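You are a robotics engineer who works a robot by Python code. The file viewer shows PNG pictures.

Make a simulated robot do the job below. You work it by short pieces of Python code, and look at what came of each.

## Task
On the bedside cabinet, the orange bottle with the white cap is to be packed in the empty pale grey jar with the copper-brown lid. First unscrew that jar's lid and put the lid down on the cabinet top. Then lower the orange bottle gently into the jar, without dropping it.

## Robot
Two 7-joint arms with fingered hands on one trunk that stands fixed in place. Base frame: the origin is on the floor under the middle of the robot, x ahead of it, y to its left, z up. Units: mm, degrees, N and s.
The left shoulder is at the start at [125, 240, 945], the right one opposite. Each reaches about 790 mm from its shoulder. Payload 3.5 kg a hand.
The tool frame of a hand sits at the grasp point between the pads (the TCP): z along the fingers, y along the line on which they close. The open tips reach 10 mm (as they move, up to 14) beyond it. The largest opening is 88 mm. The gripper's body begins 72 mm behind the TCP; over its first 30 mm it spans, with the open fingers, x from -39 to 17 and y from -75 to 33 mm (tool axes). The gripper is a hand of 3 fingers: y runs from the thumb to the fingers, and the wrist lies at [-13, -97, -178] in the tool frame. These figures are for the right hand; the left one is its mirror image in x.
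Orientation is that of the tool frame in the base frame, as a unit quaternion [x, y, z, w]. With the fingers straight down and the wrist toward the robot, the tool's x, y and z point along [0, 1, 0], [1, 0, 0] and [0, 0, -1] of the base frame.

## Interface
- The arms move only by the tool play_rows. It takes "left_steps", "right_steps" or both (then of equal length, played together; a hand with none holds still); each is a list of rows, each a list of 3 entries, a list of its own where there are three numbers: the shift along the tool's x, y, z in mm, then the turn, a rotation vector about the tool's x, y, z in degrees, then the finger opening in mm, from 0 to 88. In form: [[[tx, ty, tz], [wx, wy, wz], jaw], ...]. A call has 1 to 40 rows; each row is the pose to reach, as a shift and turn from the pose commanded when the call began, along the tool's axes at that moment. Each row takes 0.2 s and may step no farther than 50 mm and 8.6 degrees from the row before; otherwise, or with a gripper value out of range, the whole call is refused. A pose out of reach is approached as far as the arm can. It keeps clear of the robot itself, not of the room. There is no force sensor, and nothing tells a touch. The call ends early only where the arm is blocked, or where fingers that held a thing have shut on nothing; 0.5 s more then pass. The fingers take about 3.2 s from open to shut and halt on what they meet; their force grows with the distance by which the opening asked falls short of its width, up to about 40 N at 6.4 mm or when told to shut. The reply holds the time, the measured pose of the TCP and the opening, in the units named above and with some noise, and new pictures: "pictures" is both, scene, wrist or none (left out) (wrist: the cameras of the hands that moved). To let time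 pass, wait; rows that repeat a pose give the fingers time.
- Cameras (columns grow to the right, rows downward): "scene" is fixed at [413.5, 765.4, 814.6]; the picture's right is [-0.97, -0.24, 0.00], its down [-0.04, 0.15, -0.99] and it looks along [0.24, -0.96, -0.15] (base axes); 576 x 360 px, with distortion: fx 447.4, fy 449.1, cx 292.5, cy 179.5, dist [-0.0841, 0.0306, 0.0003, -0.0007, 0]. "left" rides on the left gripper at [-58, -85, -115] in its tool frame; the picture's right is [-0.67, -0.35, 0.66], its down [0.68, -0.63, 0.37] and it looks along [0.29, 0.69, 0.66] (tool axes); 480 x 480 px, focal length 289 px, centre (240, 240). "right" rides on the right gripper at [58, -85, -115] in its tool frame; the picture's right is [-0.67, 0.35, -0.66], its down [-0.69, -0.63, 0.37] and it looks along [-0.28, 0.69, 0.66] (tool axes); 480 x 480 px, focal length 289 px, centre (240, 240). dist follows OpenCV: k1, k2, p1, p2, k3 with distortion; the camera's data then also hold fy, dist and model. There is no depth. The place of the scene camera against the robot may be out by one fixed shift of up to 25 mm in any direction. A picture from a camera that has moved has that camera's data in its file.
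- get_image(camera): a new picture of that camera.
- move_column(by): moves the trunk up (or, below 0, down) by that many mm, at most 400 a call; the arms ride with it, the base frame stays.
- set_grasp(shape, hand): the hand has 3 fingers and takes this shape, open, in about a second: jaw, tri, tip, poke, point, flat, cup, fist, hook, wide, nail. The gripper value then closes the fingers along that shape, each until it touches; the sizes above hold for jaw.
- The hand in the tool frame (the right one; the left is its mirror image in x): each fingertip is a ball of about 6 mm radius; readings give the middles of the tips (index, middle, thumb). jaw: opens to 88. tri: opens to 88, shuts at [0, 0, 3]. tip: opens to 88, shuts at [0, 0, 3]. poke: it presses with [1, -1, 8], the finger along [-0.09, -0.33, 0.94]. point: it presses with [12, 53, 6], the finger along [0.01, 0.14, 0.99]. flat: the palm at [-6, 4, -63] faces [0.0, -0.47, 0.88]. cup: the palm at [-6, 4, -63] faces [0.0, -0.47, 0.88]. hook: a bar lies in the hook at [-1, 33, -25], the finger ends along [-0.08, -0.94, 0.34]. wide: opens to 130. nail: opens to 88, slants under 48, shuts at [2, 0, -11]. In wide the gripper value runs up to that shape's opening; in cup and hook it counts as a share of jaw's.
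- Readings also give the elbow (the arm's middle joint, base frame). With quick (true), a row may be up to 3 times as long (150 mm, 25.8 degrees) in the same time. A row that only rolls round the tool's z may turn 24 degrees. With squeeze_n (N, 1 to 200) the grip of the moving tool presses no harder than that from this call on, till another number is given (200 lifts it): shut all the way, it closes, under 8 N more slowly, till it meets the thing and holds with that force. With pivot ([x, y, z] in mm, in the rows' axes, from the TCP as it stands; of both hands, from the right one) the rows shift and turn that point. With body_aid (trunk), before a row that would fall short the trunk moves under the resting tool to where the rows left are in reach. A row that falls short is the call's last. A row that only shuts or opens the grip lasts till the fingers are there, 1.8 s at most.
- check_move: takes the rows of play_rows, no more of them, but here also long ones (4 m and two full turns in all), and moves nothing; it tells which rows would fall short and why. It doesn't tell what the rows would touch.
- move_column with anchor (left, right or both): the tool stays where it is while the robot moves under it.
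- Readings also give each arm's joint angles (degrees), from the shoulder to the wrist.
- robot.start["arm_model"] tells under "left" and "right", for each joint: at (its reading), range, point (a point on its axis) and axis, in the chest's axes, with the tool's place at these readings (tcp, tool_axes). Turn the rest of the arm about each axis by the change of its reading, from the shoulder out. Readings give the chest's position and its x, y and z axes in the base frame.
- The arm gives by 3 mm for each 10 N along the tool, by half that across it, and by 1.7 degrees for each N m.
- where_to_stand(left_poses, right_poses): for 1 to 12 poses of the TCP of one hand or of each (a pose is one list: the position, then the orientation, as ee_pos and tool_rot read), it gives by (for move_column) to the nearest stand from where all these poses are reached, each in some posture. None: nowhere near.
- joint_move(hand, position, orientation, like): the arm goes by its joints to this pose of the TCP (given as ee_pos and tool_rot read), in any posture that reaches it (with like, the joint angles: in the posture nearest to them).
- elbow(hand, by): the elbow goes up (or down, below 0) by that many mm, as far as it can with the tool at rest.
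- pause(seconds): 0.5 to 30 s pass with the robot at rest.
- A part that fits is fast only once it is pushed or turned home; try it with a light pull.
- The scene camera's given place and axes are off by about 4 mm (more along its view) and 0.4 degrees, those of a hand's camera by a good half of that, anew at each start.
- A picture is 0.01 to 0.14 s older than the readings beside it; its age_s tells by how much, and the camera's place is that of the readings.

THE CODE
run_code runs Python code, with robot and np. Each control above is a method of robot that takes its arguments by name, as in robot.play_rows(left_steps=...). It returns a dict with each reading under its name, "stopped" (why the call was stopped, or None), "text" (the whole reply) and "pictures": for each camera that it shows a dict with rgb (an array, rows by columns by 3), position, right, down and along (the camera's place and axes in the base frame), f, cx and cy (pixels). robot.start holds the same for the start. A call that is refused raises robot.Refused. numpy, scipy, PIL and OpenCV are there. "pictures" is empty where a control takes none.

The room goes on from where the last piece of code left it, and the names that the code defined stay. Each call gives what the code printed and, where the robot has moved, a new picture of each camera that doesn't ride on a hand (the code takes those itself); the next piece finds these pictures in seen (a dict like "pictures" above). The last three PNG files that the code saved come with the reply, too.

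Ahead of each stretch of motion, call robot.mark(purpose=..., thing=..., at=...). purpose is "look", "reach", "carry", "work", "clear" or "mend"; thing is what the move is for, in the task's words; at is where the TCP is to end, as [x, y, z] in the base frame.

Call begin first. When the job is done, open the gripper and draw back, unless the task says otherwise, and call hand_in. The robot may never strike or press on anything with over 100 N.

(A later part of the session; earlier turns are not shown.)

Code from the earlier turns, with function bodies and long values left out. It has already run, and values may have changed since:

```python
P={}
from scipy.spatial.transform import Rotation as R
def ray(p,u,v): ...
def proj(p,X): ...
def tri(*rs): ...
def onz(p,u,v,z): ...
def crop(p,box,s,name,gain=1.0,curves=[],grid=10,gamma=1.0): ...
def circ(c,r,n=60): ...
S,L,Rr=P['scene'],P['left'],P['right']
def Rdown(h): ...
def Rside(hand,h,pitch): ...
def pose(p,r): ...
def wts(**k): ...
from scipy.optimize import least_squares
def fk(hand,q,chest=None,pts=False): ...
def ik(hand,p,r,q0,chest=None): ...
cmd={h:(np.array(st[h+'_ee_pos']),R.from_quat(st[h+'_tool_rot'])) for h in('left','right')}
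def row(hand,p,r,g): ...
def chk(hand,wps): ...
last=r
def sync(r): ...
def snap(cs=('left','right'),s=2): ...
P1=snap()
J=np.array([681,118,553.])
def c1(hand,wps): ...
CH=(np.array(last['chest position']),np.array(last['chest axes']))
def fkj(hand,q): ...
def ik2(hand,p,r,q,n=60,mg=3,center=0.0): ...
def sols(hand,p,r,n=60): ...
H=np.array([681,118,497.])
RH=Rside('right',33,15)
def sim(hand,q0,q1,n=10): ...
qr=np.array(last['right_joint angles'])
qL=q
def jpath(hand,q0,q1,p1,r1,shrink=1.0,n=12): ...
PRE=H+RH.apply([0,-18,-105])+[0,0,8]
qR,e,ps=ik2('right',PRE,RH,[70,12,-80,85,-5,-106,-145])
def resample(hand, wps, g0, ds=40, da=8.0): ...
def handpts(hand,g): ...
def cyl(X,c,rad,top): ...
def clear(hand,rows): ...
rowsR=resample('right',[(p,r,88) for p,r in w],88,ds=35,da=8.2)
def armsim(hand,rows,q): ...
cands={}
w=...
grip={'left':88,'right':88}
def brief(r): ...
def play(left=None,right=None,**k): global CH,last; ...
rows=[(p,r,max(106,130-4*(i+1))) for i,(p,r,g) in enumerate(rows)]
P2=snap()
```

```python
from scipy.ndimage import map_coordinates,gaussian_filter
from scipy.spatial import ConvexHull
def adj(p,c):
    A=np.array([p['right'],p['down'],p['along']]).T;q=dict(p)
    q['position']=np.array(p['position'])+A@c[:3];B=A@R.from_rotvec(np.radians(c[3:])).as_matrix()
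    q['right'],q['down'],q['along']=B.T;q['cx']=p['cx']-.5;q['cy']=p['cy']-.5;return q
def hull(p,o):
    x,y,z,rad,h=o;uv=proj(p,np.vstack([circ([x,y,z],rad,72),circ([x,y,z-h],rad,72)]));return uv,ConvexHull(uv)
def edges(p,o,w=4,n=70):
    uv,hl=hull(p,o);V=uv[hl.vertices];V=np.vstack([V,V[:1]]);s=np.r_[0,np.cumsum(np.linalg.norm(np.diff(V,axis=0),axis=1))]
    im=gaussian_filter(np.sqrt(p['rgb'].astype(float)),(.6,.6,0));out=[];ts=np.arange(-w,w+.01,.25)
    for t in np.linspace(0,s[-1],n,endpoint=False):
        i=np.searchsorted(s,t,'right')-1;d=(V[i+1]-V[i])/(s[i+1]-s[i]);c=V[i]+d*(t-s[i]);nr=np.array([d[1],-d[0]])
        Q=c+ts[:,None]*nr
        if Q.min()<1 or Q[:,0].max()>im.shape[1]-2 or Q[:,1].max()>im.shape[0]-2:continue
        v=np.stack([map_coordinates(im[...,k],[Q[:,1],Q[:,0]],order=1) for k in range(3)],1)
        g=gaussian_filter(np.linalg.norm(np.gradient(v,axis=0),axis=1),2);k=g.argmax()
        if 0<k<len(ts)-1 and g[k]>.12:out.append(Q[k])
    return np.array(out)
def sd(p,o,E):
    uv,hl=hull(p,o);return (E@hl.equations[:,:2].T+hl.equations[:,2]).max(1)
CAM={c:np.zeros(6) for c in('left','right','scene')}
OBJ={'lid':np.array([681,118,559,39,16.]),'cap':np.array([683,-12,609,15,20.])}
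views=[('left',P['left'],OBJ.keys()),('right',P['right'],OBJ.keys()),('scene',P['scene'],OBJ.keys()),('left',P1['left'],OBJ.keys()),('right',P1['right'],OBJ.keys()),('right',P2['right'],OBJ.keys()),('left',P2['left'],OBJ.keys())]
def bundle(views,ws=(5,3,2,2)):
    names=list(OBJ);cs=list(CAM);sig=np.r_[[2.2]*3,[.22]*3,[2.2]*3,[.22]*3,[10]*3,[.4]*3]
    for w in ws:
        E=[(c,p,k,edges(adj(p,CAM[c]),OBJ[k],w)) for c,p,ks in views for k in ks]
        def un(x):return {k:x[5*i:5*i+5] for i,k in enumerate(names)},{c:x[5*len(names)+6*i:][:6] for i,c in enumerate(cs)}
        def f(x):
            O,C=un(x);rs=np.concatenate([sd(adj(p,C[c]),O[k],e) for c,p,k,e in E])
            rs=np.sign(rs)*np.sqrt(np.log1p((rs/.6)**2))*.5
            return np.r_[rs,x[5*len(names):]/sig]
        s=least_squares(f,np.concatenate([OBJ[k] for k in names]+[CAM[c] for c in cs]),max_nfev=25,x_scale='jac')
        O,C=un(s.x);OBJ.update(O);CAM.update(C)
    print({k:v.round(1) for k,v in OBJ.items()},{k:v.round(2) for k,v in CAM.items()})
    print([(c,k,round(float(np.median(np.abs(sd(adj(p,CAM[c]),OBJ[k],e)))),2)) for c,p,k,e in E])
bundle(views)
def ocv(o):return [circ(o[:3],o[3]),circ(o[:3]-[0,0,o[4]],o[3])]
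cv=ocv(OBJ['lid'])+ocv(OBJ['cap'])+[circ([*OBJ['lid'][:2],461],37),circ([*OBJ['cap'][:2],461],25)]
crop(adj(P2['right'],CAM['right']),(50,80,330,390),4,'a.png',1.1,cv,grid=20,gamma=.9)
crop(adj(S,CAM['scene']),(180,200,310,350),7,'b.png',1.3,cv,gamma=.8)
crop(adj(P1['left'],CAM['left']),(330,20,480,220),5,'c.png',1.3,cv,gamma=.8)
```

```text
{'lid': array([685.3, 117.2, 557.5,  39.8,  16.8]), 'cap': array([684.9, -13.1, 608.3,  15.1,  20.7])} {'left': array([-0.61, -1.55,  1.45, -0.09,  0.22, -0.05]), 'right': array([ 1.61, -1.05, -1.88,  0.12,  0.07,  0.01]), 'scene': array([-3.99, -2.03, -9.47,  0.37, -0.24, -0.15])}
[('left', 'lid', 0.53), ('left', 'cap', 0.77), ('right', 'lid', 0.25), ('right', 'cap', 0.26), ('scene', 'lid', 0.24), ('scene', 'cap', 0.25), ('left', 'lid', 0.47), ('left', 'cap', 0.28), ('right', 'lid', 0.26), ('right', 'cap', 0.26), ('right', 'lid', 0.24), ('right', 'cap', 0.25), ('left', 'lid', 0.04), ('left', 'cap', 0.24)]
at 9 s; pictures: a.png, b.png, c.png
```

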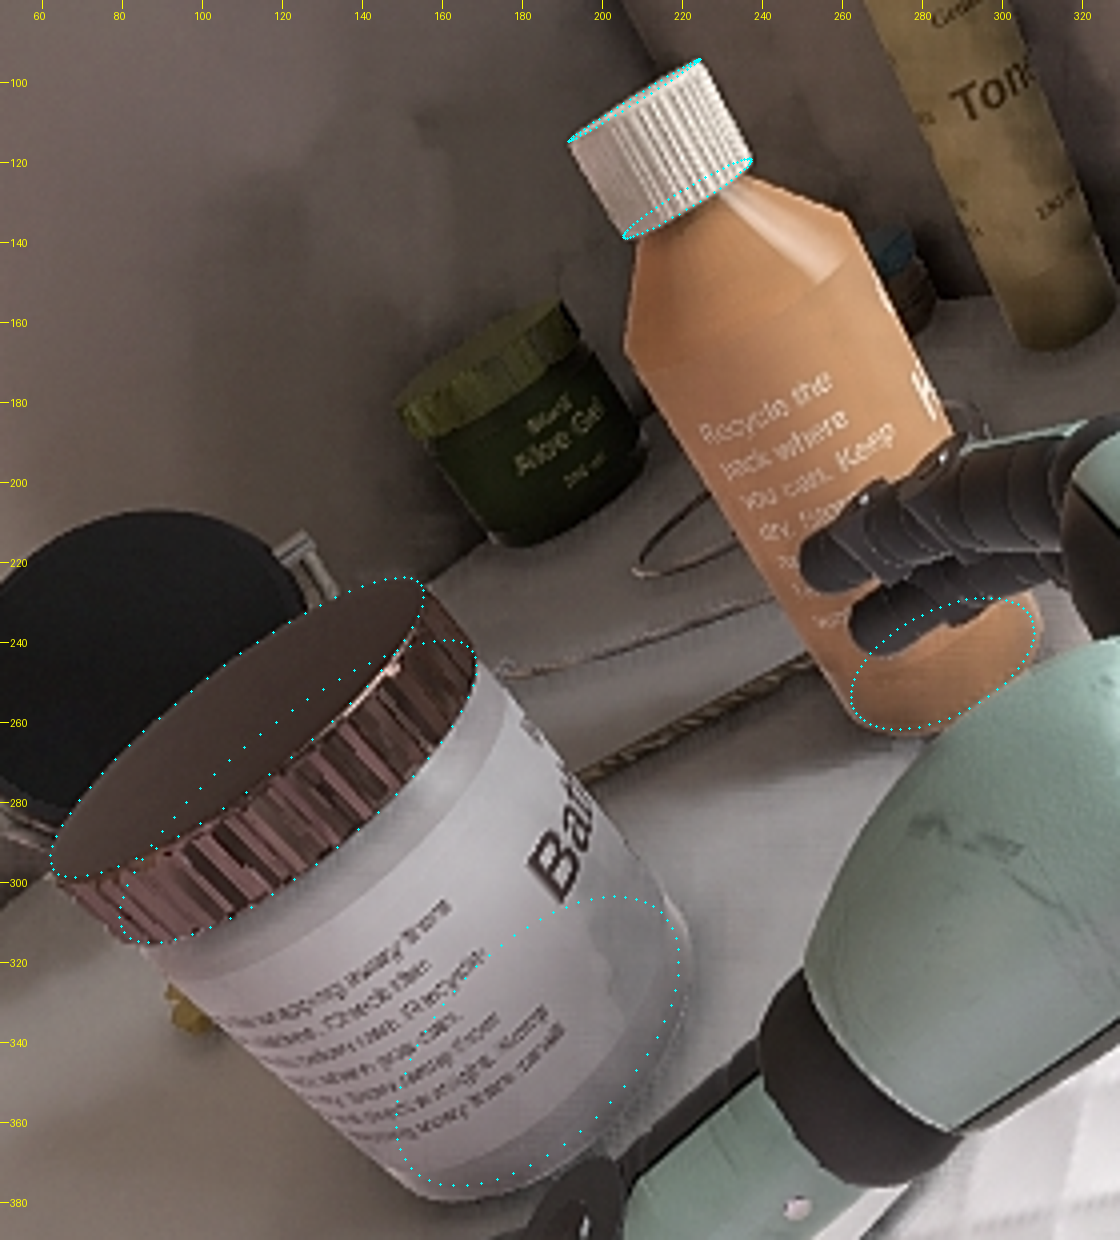

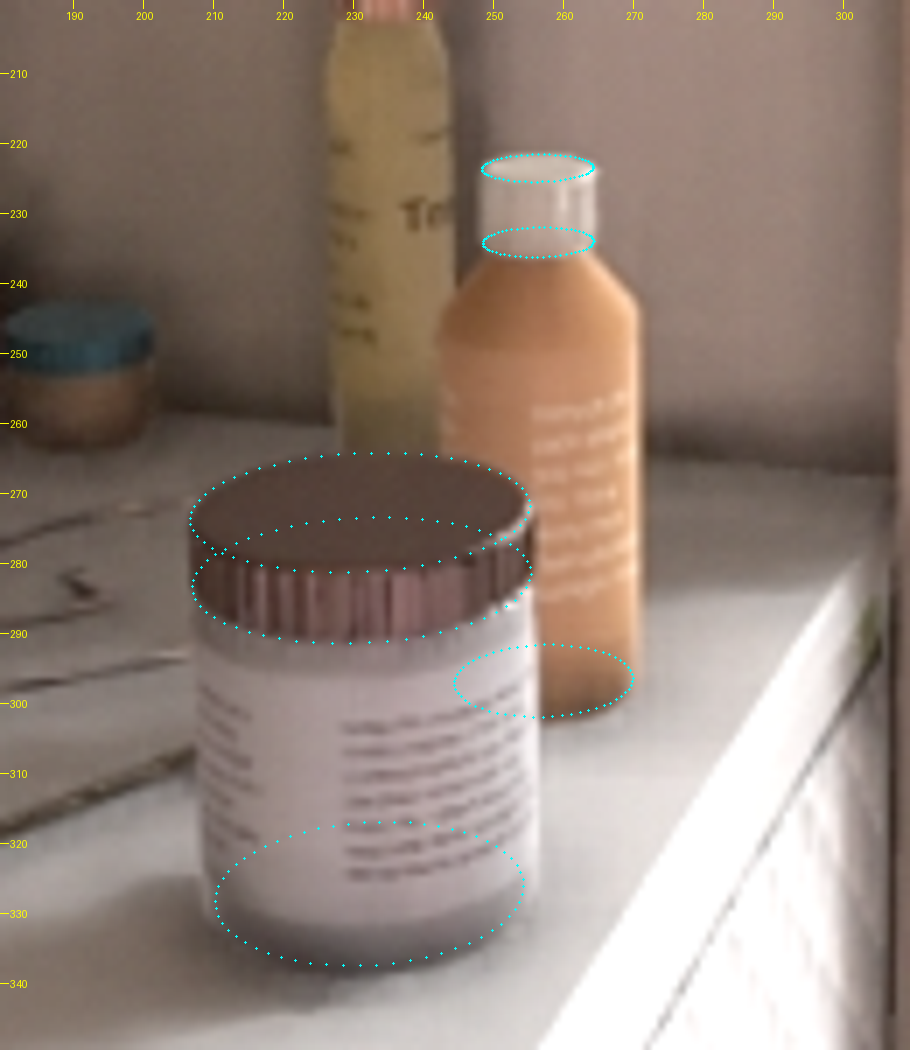

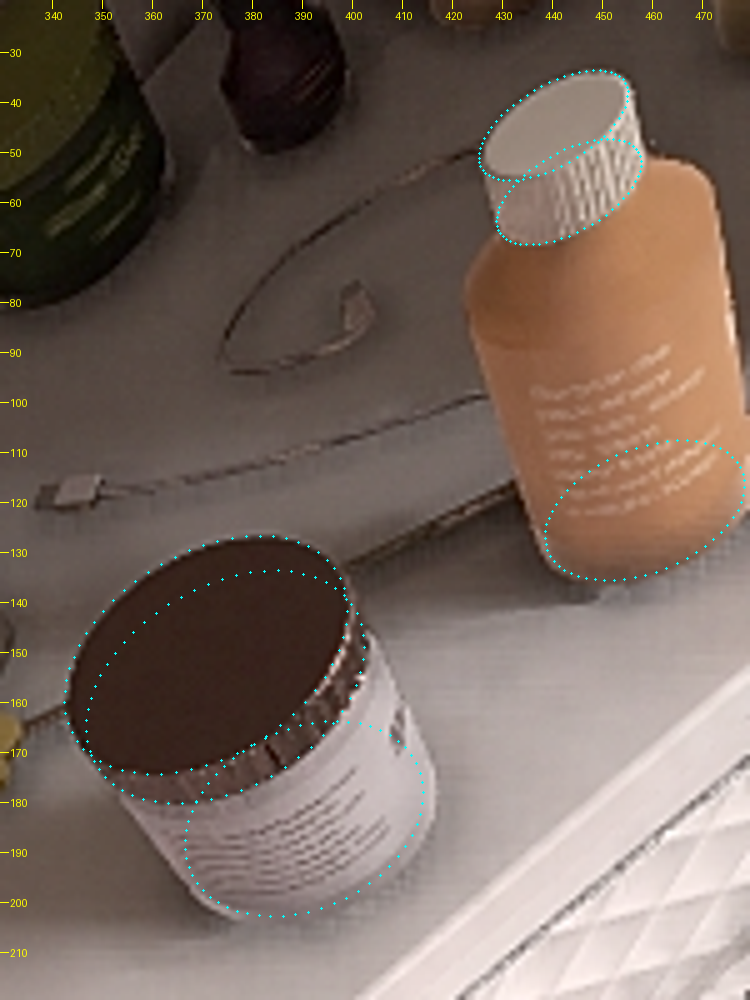

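```python
J=np.array([685.3,117.2,552.])
robot.mark(purpose='reach',thing='copper-brown lid',at=J.tolist())
robot.set_grasp(shape='wide',hand='left');grip['left']=130
tp=J+[0,0,70];tr=Rdown(-105)
q,e,ps=ik2('left',tp,tr,qL+[3,0,-6,0,0,0,0]);print(q.round(),e)
r=robot.joint_move(hand='left',position=tp.tolist(),orientation=tr.as_quat().tolist(),like=q.tolist());cmd['left']=(tp,tr);last=r;brief(r)
P3=snap()
```

```text
[ 99.  46. -61.  58. 141. -93. -50.] 0.011330312508145857
stopped: None clock 13.3 chest [127.5, 4.7, 884.3]
left [684.6 117.  622.8] err [-0.7 -0.2  0.8] [ 0.1  0.2 -0.1] grip 130.1 [[-5.4, 70.9, -11.6], [9.2, 71.0, -10.1], [0.6, -70.8, -13.4]] q [98.2, 45.7, -57.7, 59.3, 139.1, -95.0, -46.8] elb [466.7, 332.4, 813.9]
right [585.9  78.4 530.2] err [-0.2  0.5 -2. ] [ 0.2 -0.   0.3] grip 106.5 [[4.9, 59.2, -2.7], [-9.0, 58.7, -1.9], [0.3, -58.6, -4.5]] q [55.2, 8.2, -62.9, 85.6, -25.6, -96.8, -161.4] elb [303.3, -212.6, 589.6]
at 13 s; pictures: scene, left.png, right.png
```

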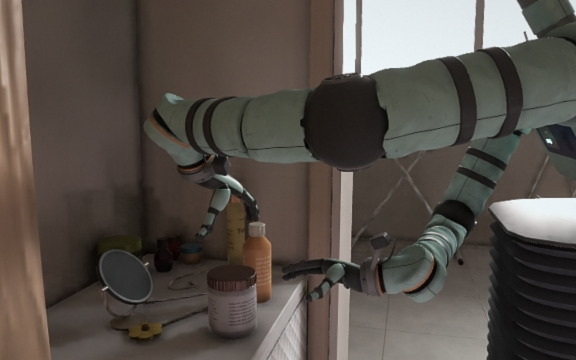

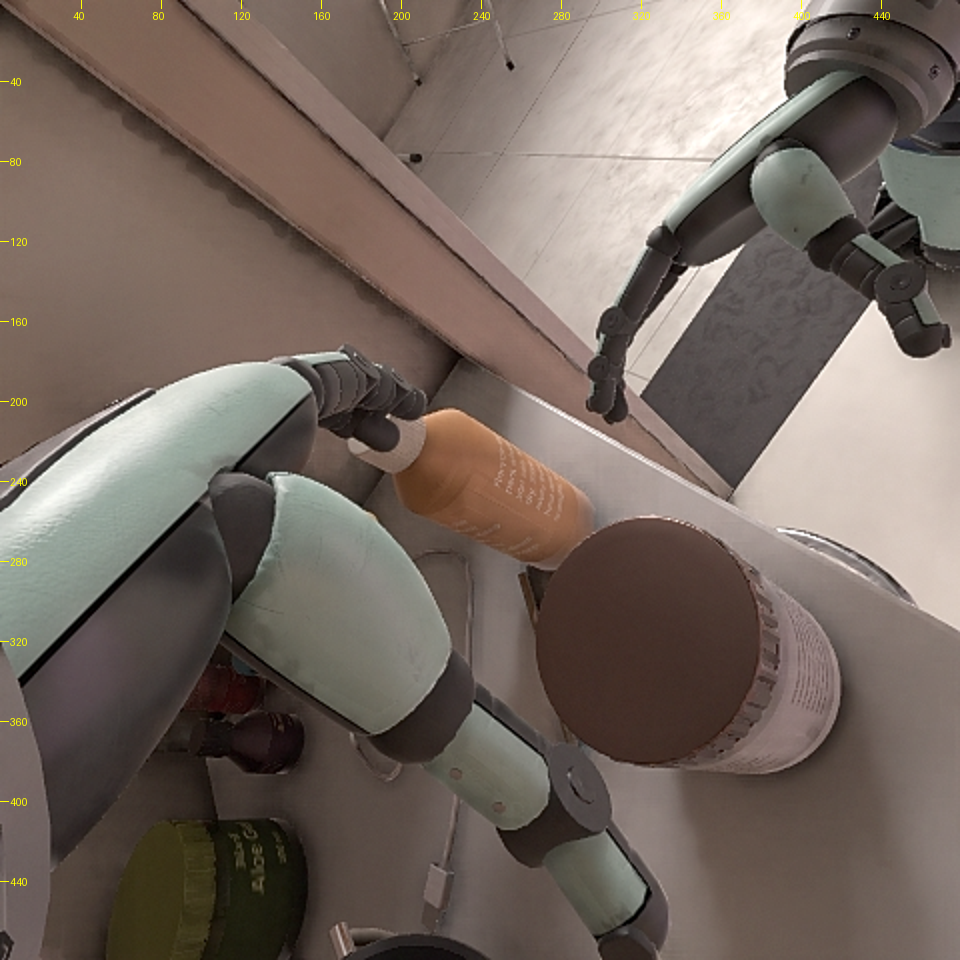

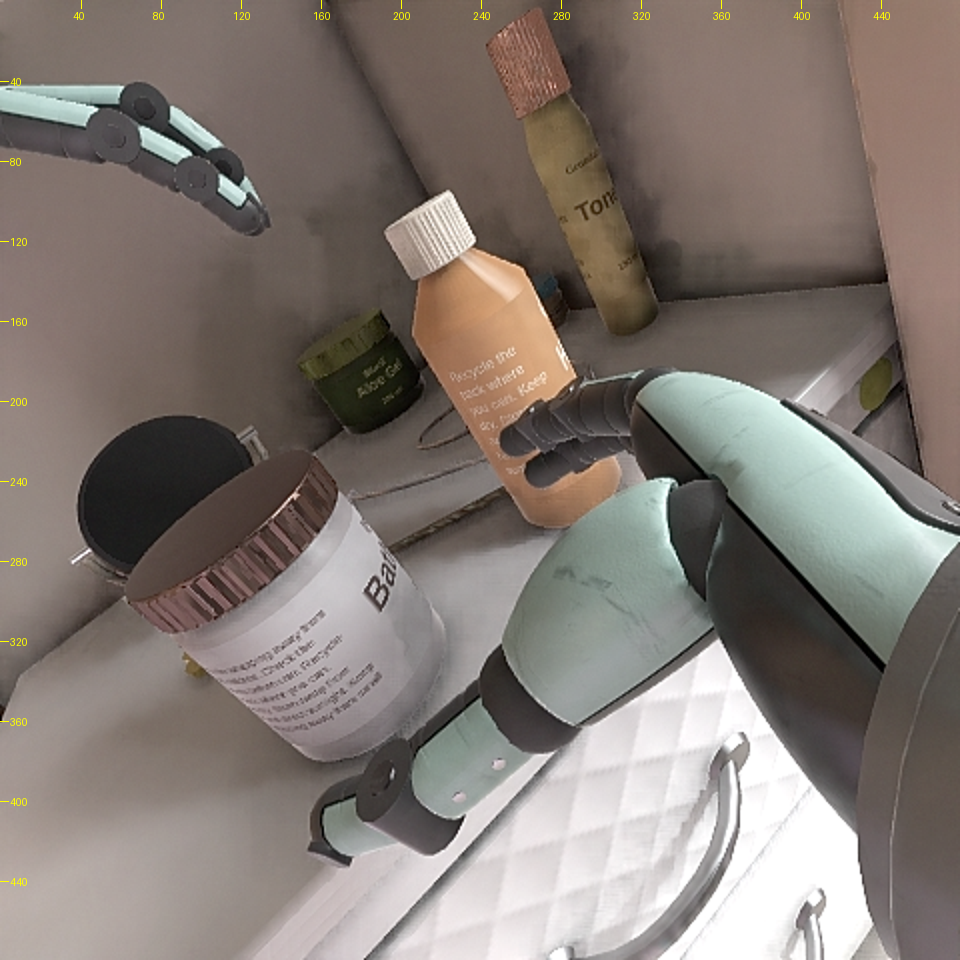

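```python
views+= [('left',P3['left'],['lid']),('right',P3['right'],['lid','cap'])]
bundle(views,ws=(4,2,2))
def tips(r,h):return np.array(r[h+'_ee_pos'])+R.from_quat(r[h+'_tool_rot']).apply(r[h+'_fingertips'])
def balls(p,r):
    o=[];t=np.linspace(0,2*np.pi,20,endpoint=False)[:,None]
    for h in('left','right'):
        for X in tips(r,h):
            d=X-p['position'];a=np.cross(d,p['down']);a/=np.linalg.norm(a);b=np.cross(d,a);b/=np.linalg.norm(b);o.append(X+6*(np.cos(t)*a+np.sin(t)*b))
    return o
cv=ocv(OBJ['lid'])+ocv(OBJ['cap'])
p=adj(P3['right'],CAM['right']);crop(p,(50,80,330,440),3,'a.png',1.2,cv+balls(p,last),grid=20,gamma=.8)
p=adj(P3['left'],CAM['left']);crop(p,(160,140,480,480),3,'b.png',1.2,cv+balls(p,last),grid=20,gamma=.8)
print(c1('left',[(J,Rdown(-120))]+[(J,Rdown(h)) for h in range(-110,131,10)]))
```

```text
{'lid': array([683.5, 118.2, 559.3,  39.7,  16.6]), 'cap': array([683.2, -11.4, 609.8,  15.1,  20.8])} {'left': array([-1.36, -1.03,  1.91, -0.06,  0.28, -0.  ]), 'right': array([ 0.61, -1.43, -2.53,  0.16,  0.01,  0.05]), 'scene': array([-3.13, -3.31, -7.45,  0.33, -0.23, -0.13])}
[('left', 'lid', 0.64), ('left', 'cap', 0.8), ('right', 'lid', 0.24), ('right', 'cap', 0.29), ('scene', 'lid', 0.23), ('scene', 'cap', 0.25), ('left', 'lid', 0.26), ('left', 'cap', 0.44), ('right', 'lid', 0.25), ('right', 'cap', 0.28), ('right', 'lid', 0.25), ('right', 'cap', 0.24), ('left', 'lid', 0.01), ('left', 'cap', 0.21), ('left', 'lid', 0.24), ('right', 'lid', 0.25), ('right', 'cap', 0.24)]
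left hand would fall short: row 21, 22, 23, 24, 25, 26 (row 21: the arm is stretched; short by 3.0 mm and 148.0 degrees; no clear posture reaches the last pose from here; it does with the tool turned by [-23.0, -19.0, 0.0] degrees about the base axes; with bod
at 13 s; pictures: scene, a.png, b.png
```

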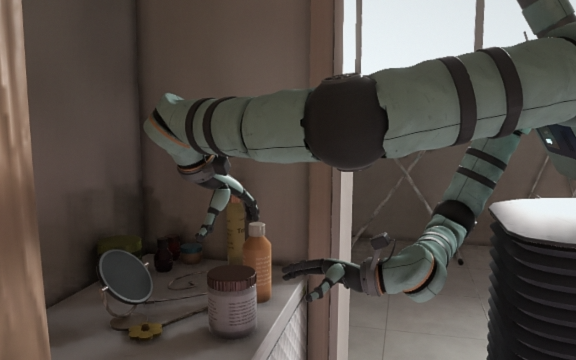

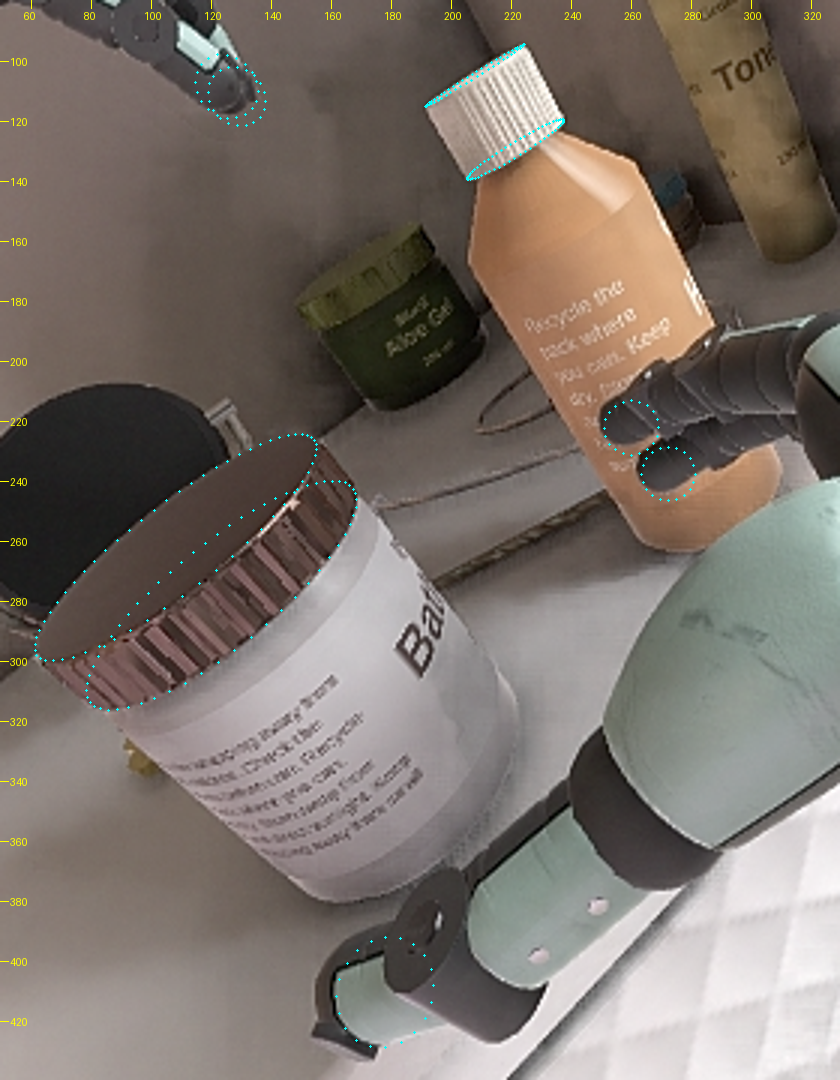

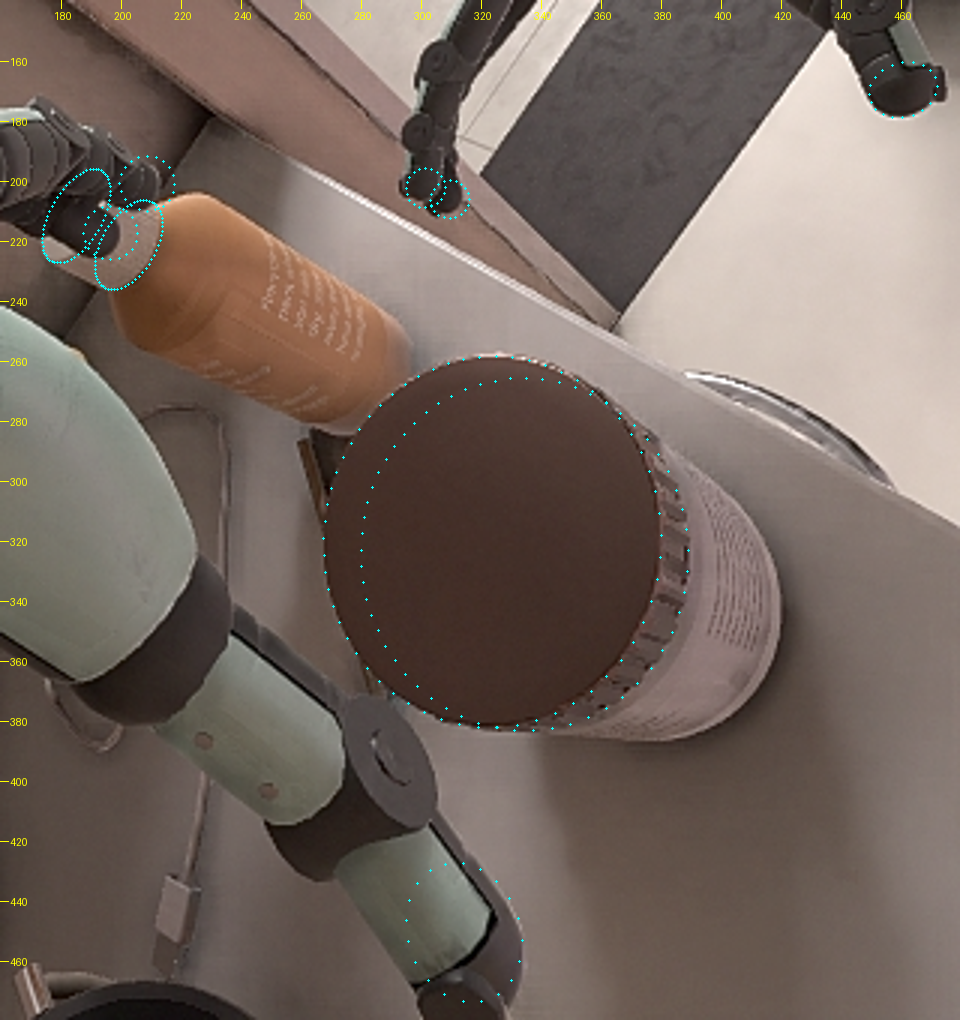

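```python
def mkrows(hand,rows):
    o=[];prev=np.zeros(3)
    for x in rows:
        t,w,g=row(hand,x[0],x[1],x[2] if len(x)>2 else 80);w=np.array(w);n=np.linalg.norm(w)
        if n>1e-6:
            w2=w-360*w/n
            if np.linalg.norm(w2-prev)<np.linalg.norm(w-prev):w=w2
        prev=w;o.append([t,w.tolist(),g])
    return o
def c1(hand,wps):
    try:return robot.check_move(**{hand+'_steps':mkrows(hand,wps)})['text'].split('\n')[0][:300]
    except robot.Refused as e:return 'REF '+str(e)
def play(left=None,right=None,**k):
    global last,CH
    a={h+'_steps':mkrows(h,rows) for h,rows in(('left',left),('right',right)) if rows}
    r=robot.play_rows(**a,**k);last=r;CH=(np.array(r['chest position']),np.array(r['chest axes']))
    for h,rows in(('left',left),('right',right)):
        if rows:cmd[h]=(np.array(rows[-1][0],float),rows[-1][1]);grip[h]=rows[-1][2]
    brief(r);return r
J=np.array([683.5,118.2,554.])
print(c1('left',[(J,Rdown(-115))]+[(J,Rdown(h)) for h in range(-110,131,10)]))
cmd['right']=(cmd['right'][0]+[-.2,.5,-1.8],cmd['right'][1])
H=np.array([683.5,118.2,500.])+RH.apply([0,-1.5,4])
wr=[(H+RH.apply([0,-8,-55])+[0,0,2],RH,106,18),(H+RH.apply([0,0,-25]),RH,104,14),(H,RH,96,9)]
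rr=resample('right',wr,106);n=len(rr);clear('right',rr)
p0=cmd['left'][0];rl=[]
for i in range(n):
    s=(i+1)/n;u=s*s*(3-2*s);rl.append((p0+(J-p0)*u,Rdown(-105-7*u),130-34*s))
clear('left',rl);print(c1('right',rr))
robot.mark(purpose='reach',thing='pale grey jar',at=H.tolist())
r=play(left=rl,right=rr)
P4=snap()
```

```text
left hand would fall short: row 25, 26 (row 25: the arm would meet the robot's body; short by 0.0 mm and 12.0 degrees; no clear posture reaches the last pose from here; it does with the tool turned by [-23.0, -19.0, 0.0] degrees about the base axes; with body_aid the robot looks for a place from whi
[601.  84. 526.] 106 jar 48 bot 31 table 48 frame 179
[615.  90. 522.] 106 jar 36 bot 27 table 43 frame 185
[630.  96. 517.] 106 jar 25 bot 19 table 39 frame 191
[643. 101. 513.] 106 jar 17 bot 14 table 35 frame 196
[655. 105. 509.] 105 jar 13 bot 12 table 31 frame 199
[666. 109. 505.] 104 jar 11 bot 13 table 27 frame 203
[673. 113. 503.] 101 jar 8 bot 17 table 25 frame 207
[679. 117. 501.] 99 jar 5 bot 22 table 23 frame 212
[686. 122. 499.] 96 jar 4 bot 27 table 21 frame 216
[685. 117. 620.] 126 jar 58 bot 25 table 150 frame 214
[685. 117. 613.] 122 jar 51 bot 26 table 144 frame 216
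[685. 117. 604.] 119 jar 42 bot 28 table 135 frame 218
[685. 118. 594.] 115 jar 32 bot 29 table 124 frame 220
[684. 118. 582.] 111 jar 22 bot 28 table 113 frame 222
[684. 118. 572.] 107 jar 14 bot 29 table 102 frame 225
[684. 118. 563.] 104 jar 9 bot 31 table 93 frame 227
[684. 118. 556.] 100 jar 7 bot 33 table 87 frame 229
[684. 118. 554.] 96 jar 6 bot 35 table 85 frame 230
every row is in reach
stopped: None clock 16.3 chest [127.9, 4.8, 884.1]
left [682.9 119.  552.9] err [-0.6  0.8 -1.1] [ 0.   0.2 -0. ] grip 91.7 [[-5.4, 50.3, 1.8], [9.0, 54.3, 0.9], [0.5, -54.3, -1.3]] q [94.6, 38.2, -57.1, 47.2, 137.4, -97.8, -60.1] elb [464.1, 304.7, 780.2]
right [686.3 123.1 499.5] err [0.4 1.5 0.5] [0.3 0.  0.2] grip 95.6 [[4.5, 54.5, -0.9], [-8.5, 54.4, 2.2], [-0.5, -55.4, -0.2]] q [77.4, -2.2, -71.2, 45.8, -15.8, -83.5, -146.4] elb [369.2, -129.9, 658.0]
>> left joints allow a turn about the tool's z of: [20.0, -170.0]
>> right joints allow a turn about the tool's z of: [270.0, -60.0]
at 16 s; pictures: scene, left.png, right.png
```

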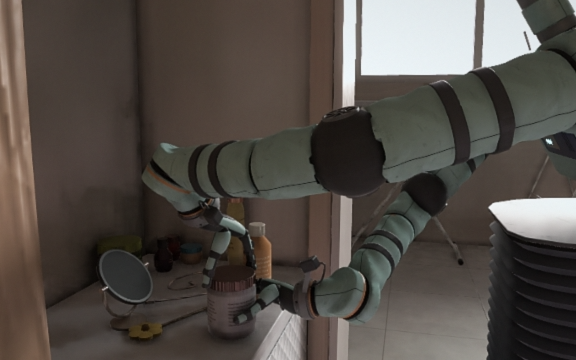

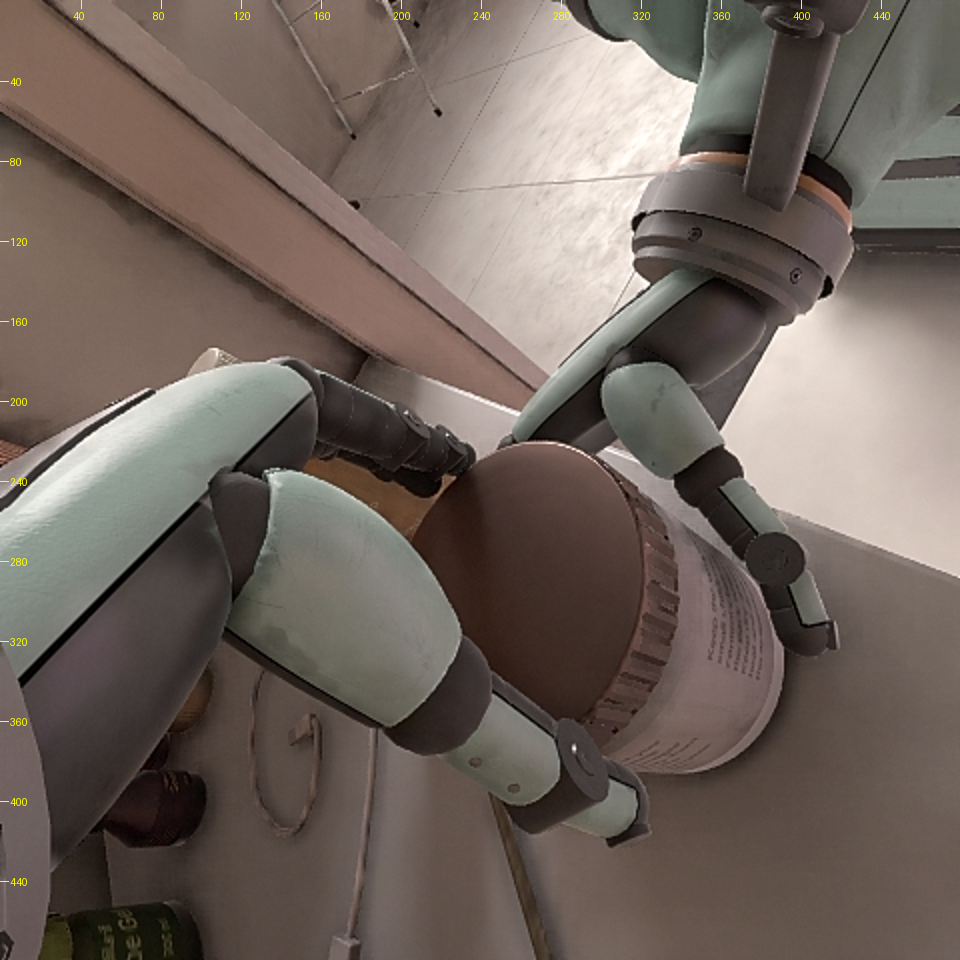

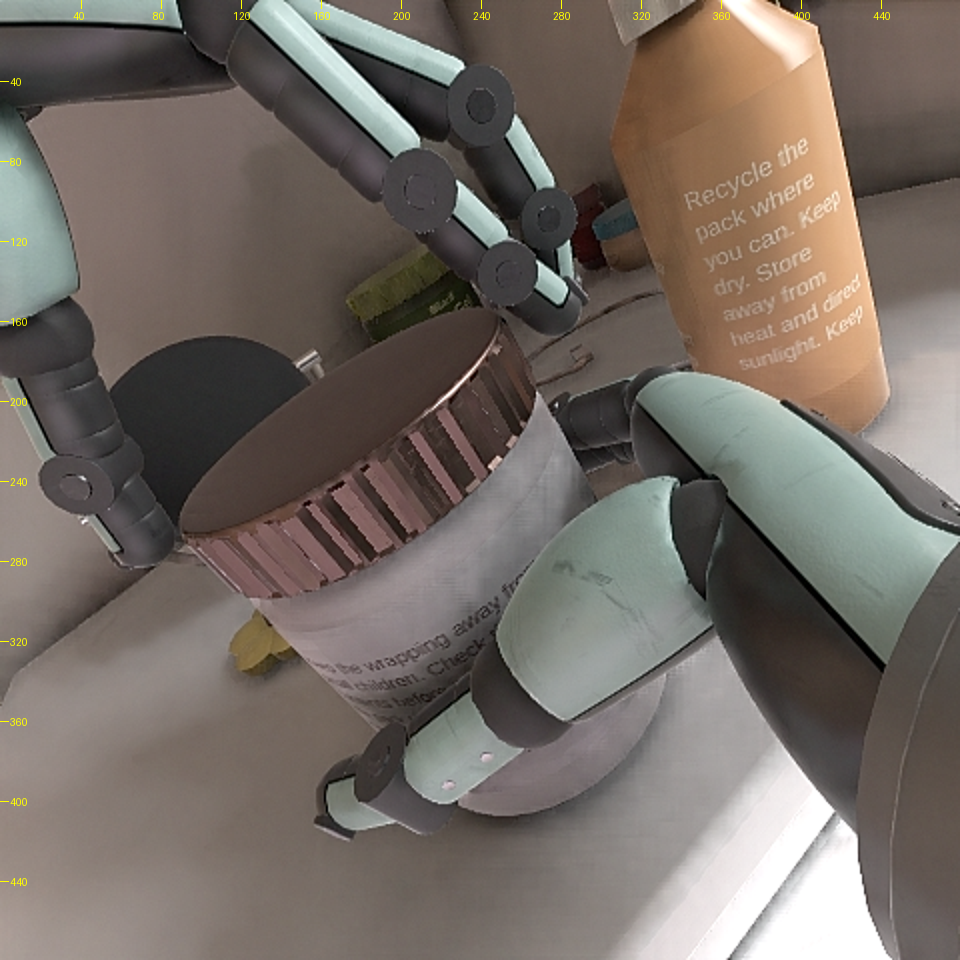

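```python
views+= [('left',P4['left'],['lid']),('right',P4['right'],['lid'])]
bundle(views,ws=(5,3,2))
cv=ocv(OBJ['lid'])
print(tips(last,'left').round(1),tips(last,'right').round(1))
for h in('left','right'):print(h,np.linalg.norm(tips(last,h)[:,:2]-OBJ['lid'][:2],axis=1))
p=adj(P4['right'],CAM['right']);crop(p,(20,100,340,440),3,'a.png',1.2,cv+balls(p,last),grid=20,gamma=.8)
p=adj(P4['left'],CAM['left']);crop(p,(160,160,440,440),3,'b.png',1.2,cv+balls(p,last),grid=20,gamma=.8)
```

```text
{'lid': array([683.7, 117.4, 559. ,  40. ,  15.7]), 'cap': array([683.1, -12. , 610.7,  15.1,  20.7])} {'left': array([-2.85, -1.44,  1.76, -0.05,  0.48, -0.01]), 'right': array([ 0.35, -3.21, -2.9 ,  0.02,  0.18, -0.23]), 'scene': array([-3.53, -3.75, -9.14,  0.38, -0.19, -0.2 ])}
[('left', 'lid', 0.56), ('left', 'cap', 0.77), ('right', 'lid', 0.28), ('right', 'cap', 0.25), ('scene', 'lid', 0.26), ('scene', 'cap', 0.25), ('left', 'lid', 0.43), ('left', 'cap', 0.49), ('right', 'lid', 0.27), ('right', 'cap', 0.24), ('right', 'lid', 0.53), ('right', 'cap', 0.23), ('left', 'lid', 0.08), ('left', 'cap', 0.24), ('left', 'lid', 0.23), ('right', 'lid', 0.49), ('right', 'cap', 0.23), ('left', 'lid', 0.39), ('right', 'lid', 0.66)]
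[[659.   74.4 551.2]
 [670.9  65.3 552. ]
 [703.7 169.2 554.2]] [[716.4  77.6 503.8]
 [716.   77.6 490.5]
 [655.7 169.3 499.3]]
left [49.60047073 53.68898762 55.46837161]
right [51.49394649 51.2968224  58.93908361]
at 16 s; pictures: a.png, b.png
```

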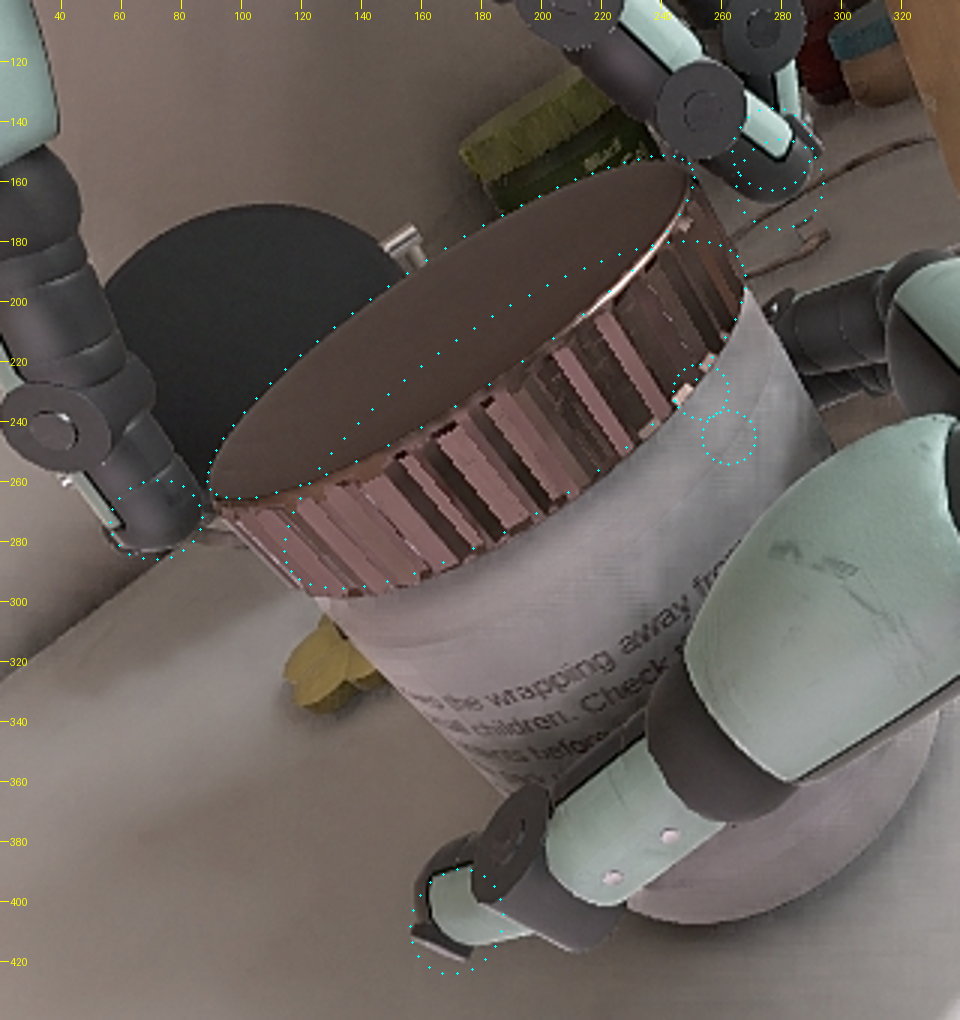

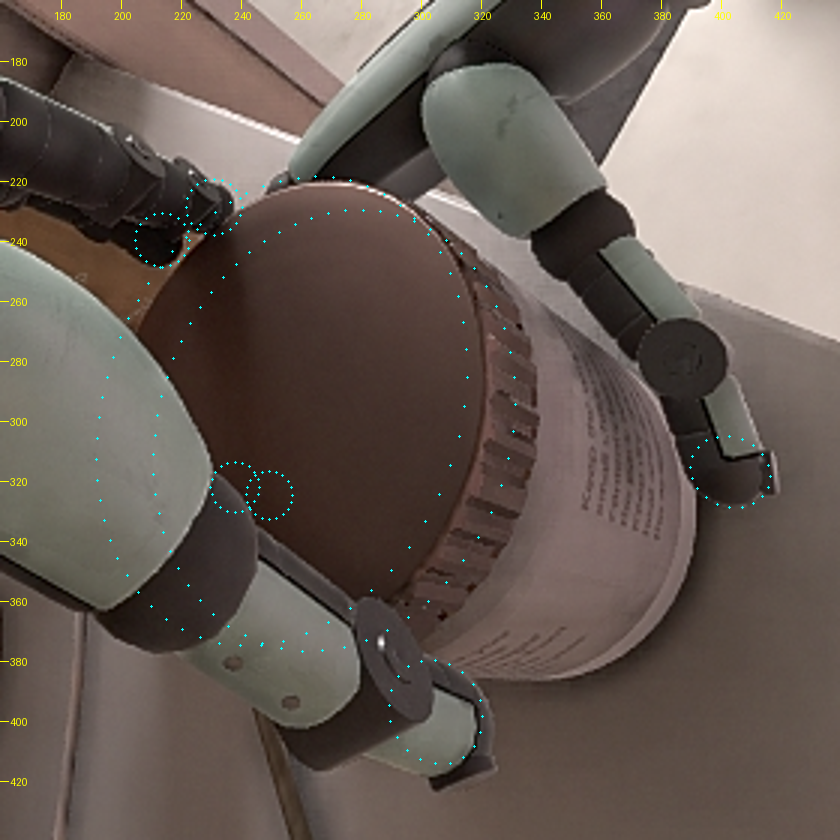

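```python
def localedges(p,o,d0=(0,0,0),ws=(5,3,2,1.5)):
    o=o.copy();o[:3]+=d0;o0=o.copy()
    for w in ws:
        e=edges(p,o,w,100)
        s=least_squares(lambda x:np.r_[sd(p,np.r_[x,o[3:]],e),(x-o0[:3])*.1],o[:3],loss='cauchy',f_scale=.7);o[:3]=s.x
    e=e[np.abs(sd(p,o,e))<.8];return e,o
OBJ['lid'][3:]=39.8,16.7
EE=[]
for c,p,ks in views:
    for k in ks:
        d0=3*np.array(p['right'])+1*np.array(p['down']) if p is P4['left'] else (0,0,0)
        e,o=localedges(adj(p,CAM[c]),OBJ[k],d0);EE.append((c,p,k,e))
        if k=='lid':print(c,len(e),o[:3].round(1))
def bundle2(EE):
    names=list(OBJ);cs=list(CAM);sig=np.r_[[2.2]*3,[.22]*3,[2.2]*3,[.22]*3,[10]*3,[.4]*3];ids=list(dict.fromkeys(id(e[1]) for e in EE));n0=5*len(names)
    def un(x):return {k:x[5*i:5*i+5] for i,k in enumerate(names)},{c:x[n0+6*i:][:6] for i,c in enumerate(cs)},{d:x[n0+18+3*i:][:3] for i,d in enumerate(ids)}
    def f(x):
        O,C,D=un(x);rs=np.concatenate([sd(adj(p,C[c]),O[k]+np.r_[D[id(p)],0,0],e) for c,p,k,e in EE])
        return np.r_[rs/1.2,x[n0:n0+18]/sig,x[n0+18:]/.8]
    s=least_squares(f,np.concatenate([OBJ[k] for k in names]+[CAM[c] for c in cs]+[np.zeros(3*len(ids))]),max_nfev=15)
    O,C,D=un(s.x);OBJ.update(O);CAM.update(C)
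    print({k:v.round(1) for k,v in OBJ.items()},{k:v.round(2) for k,v in CAM.items()},[d.round(1) for d in D.values()])
bundle2(EE)
cv=ocv(OBJ['lid'])
p=adj(P4['right'],CAM['right']);crop(p,(20,100,340,440),3,'a.png',1.2,cv+balls(p,last),grid=20,gamma=.8)
p=adj(P4['left'],CAM['left']);crop(p,(160,160,440,440),3,'b.png',1.2,cv+balls(p,last),grid=20,gamma=.8)
```

```text
left 92 [686.4 117.9 558.1]
right 97 [685.6 118.6 555.6]
scene 83 [685.4 114.2 558.4]
left 95 [684.1 117.1 558. ]
right 88 [685.9 118.2 556.4]
right 74 [684.7 117.4 559.4]
left 92 [684.8 117.3 558.4]
left 77 [683.6 117.9 560. ]
right 76 [684.7 117.4 559.4]
left 47 [683.1 121.2 558.8]
right 72 [684.1 118.2 558.6]
{'lid': array([683.8, 119. , 558.7,  39.6,  16.7]), 'cap': array([683.4, -10.8, 608.8,  15.1,  20.6])} {'left': array([-1.79, -0.69,  2.99, -0.03,  0.31,  0.11]), 'right': array([ 0.26, -1.73, -2.69,  0.02, -0.  ,  0.12]), 'scene': array([-2.6 , -3.01, -8.47,  0.29, -0.28, -0.13])} [array([1.1, 0.8, 0.6]), array([-0. , -0.2, -0.6]), array([-0. , -0.1, -0. ]), array([-0.7, -0.3, -0.3]), array([ 0.4, -0.9, -0.5]), array([-0.2, -0.2,  0.9]), array([-0.1, -0.1,  0.1]), array([ 0.3, -1.2,  0.6]), array([ 0.1, -0.3,  0.8]), array([-0.4,  2.1, -0.9]), array([-0.4,  0.4, -0.6])]
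at 16 s; pictures: a.png, b.png
```

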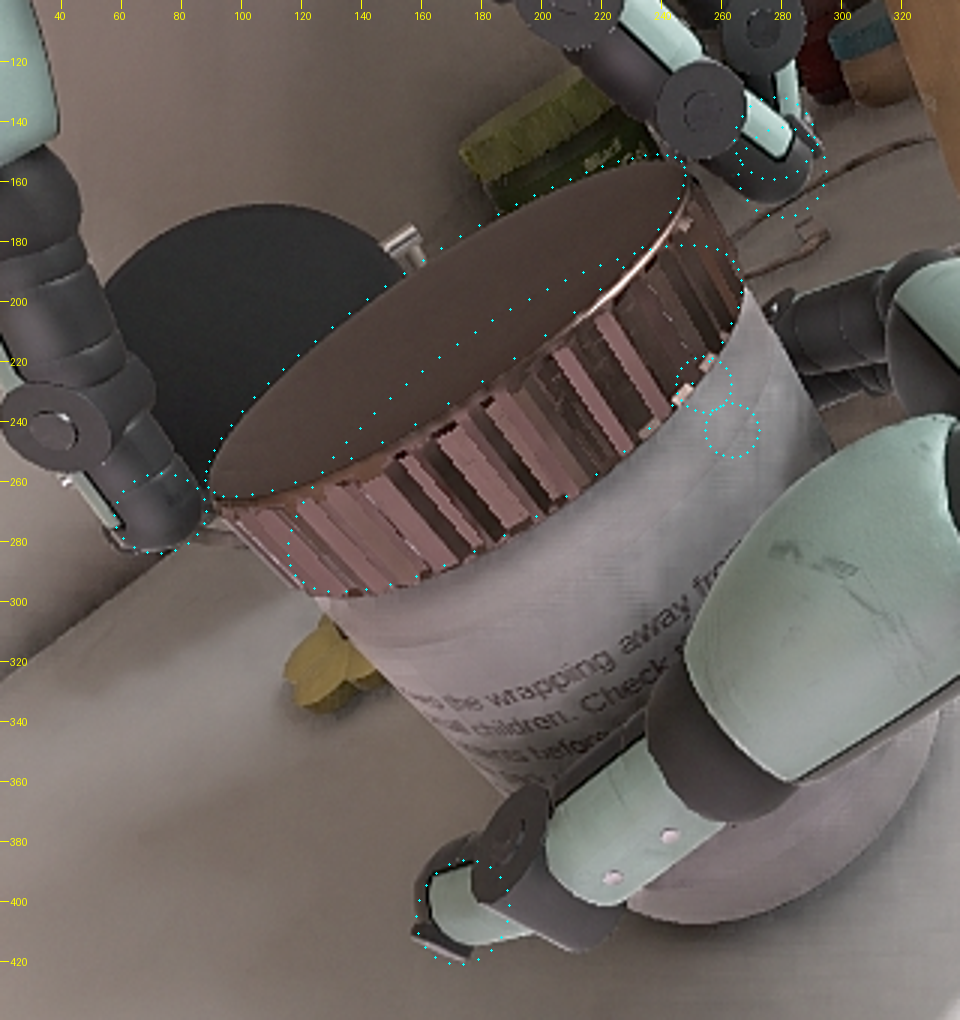

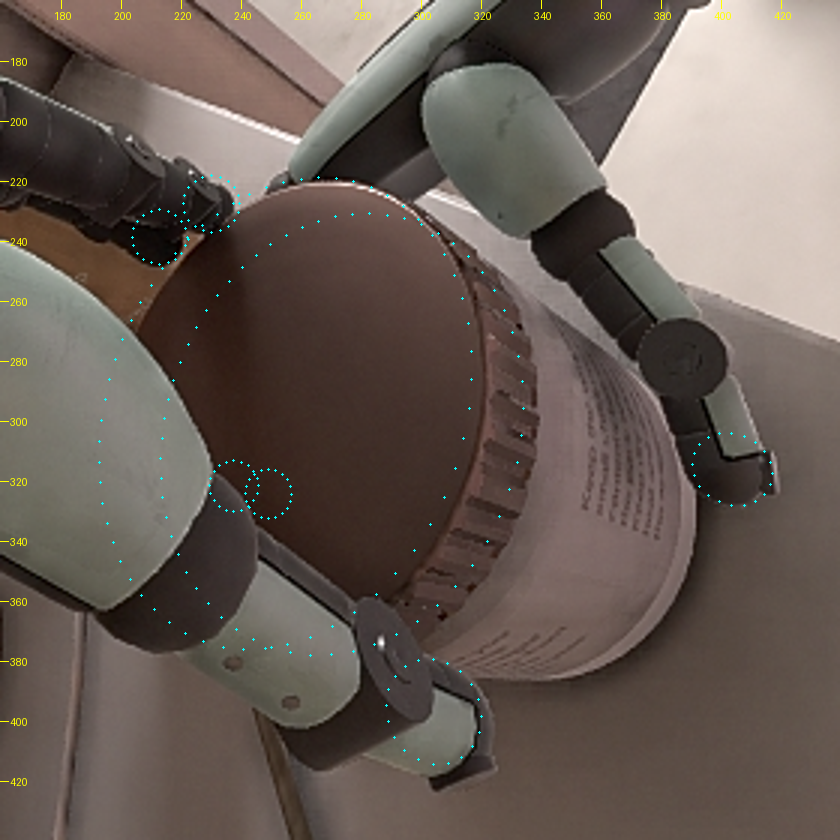

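```python
robot.mark(purpose='reach',thing='pale grey jar and its lid',at=J.tolist())
H=H+[.4,-.8,0];J=np.array([683.7,118.8,553.5])
r=play(right=[(H,RH,g) for g in(90,84,78,72,68,68,68)],left=[(J,Rdown(-112),g) for g in(96,96,90,84,78,72,68)])
P5=snap()
```

```text
stopped: None clock 18.7 chest [127.6, 4.8, 884.0]
left [684.6 120.8 555.1] err [0.9 2.  1.6] [ 0.2  0.2 -0. ] grip 77.4 [[-6.3, 42.7, 4.0], [10.4, 41.6, 4.8], [0.9, -44.1, 3.0]] q [94.7, 38.2, -57.0, 46.7, 137.5, -98.1, -60.3] elb [464.8, 305.3, 778.8]
right [687.2 121.7 499.7] err [0.9 0.9 0.7] [0.3 0.2 0.2] grip 76.8 [[4.4, 42.2, 3.9], [-8.8, 42.7, 3.2], [0.3, -44.2, 3.2]] q [78.5, -1.4, -73.7, 46.4, -12.6, -84.6, -145.1] elb [373.9, -133.0, 661.4]
>> left joints allow a turn about the tool's z of: [20.0, -170.0]
>> right joints allow a turn about the tool's z of: [270.0, -60.0]
at 19 s; pictures: scene, left.png, right.png
```

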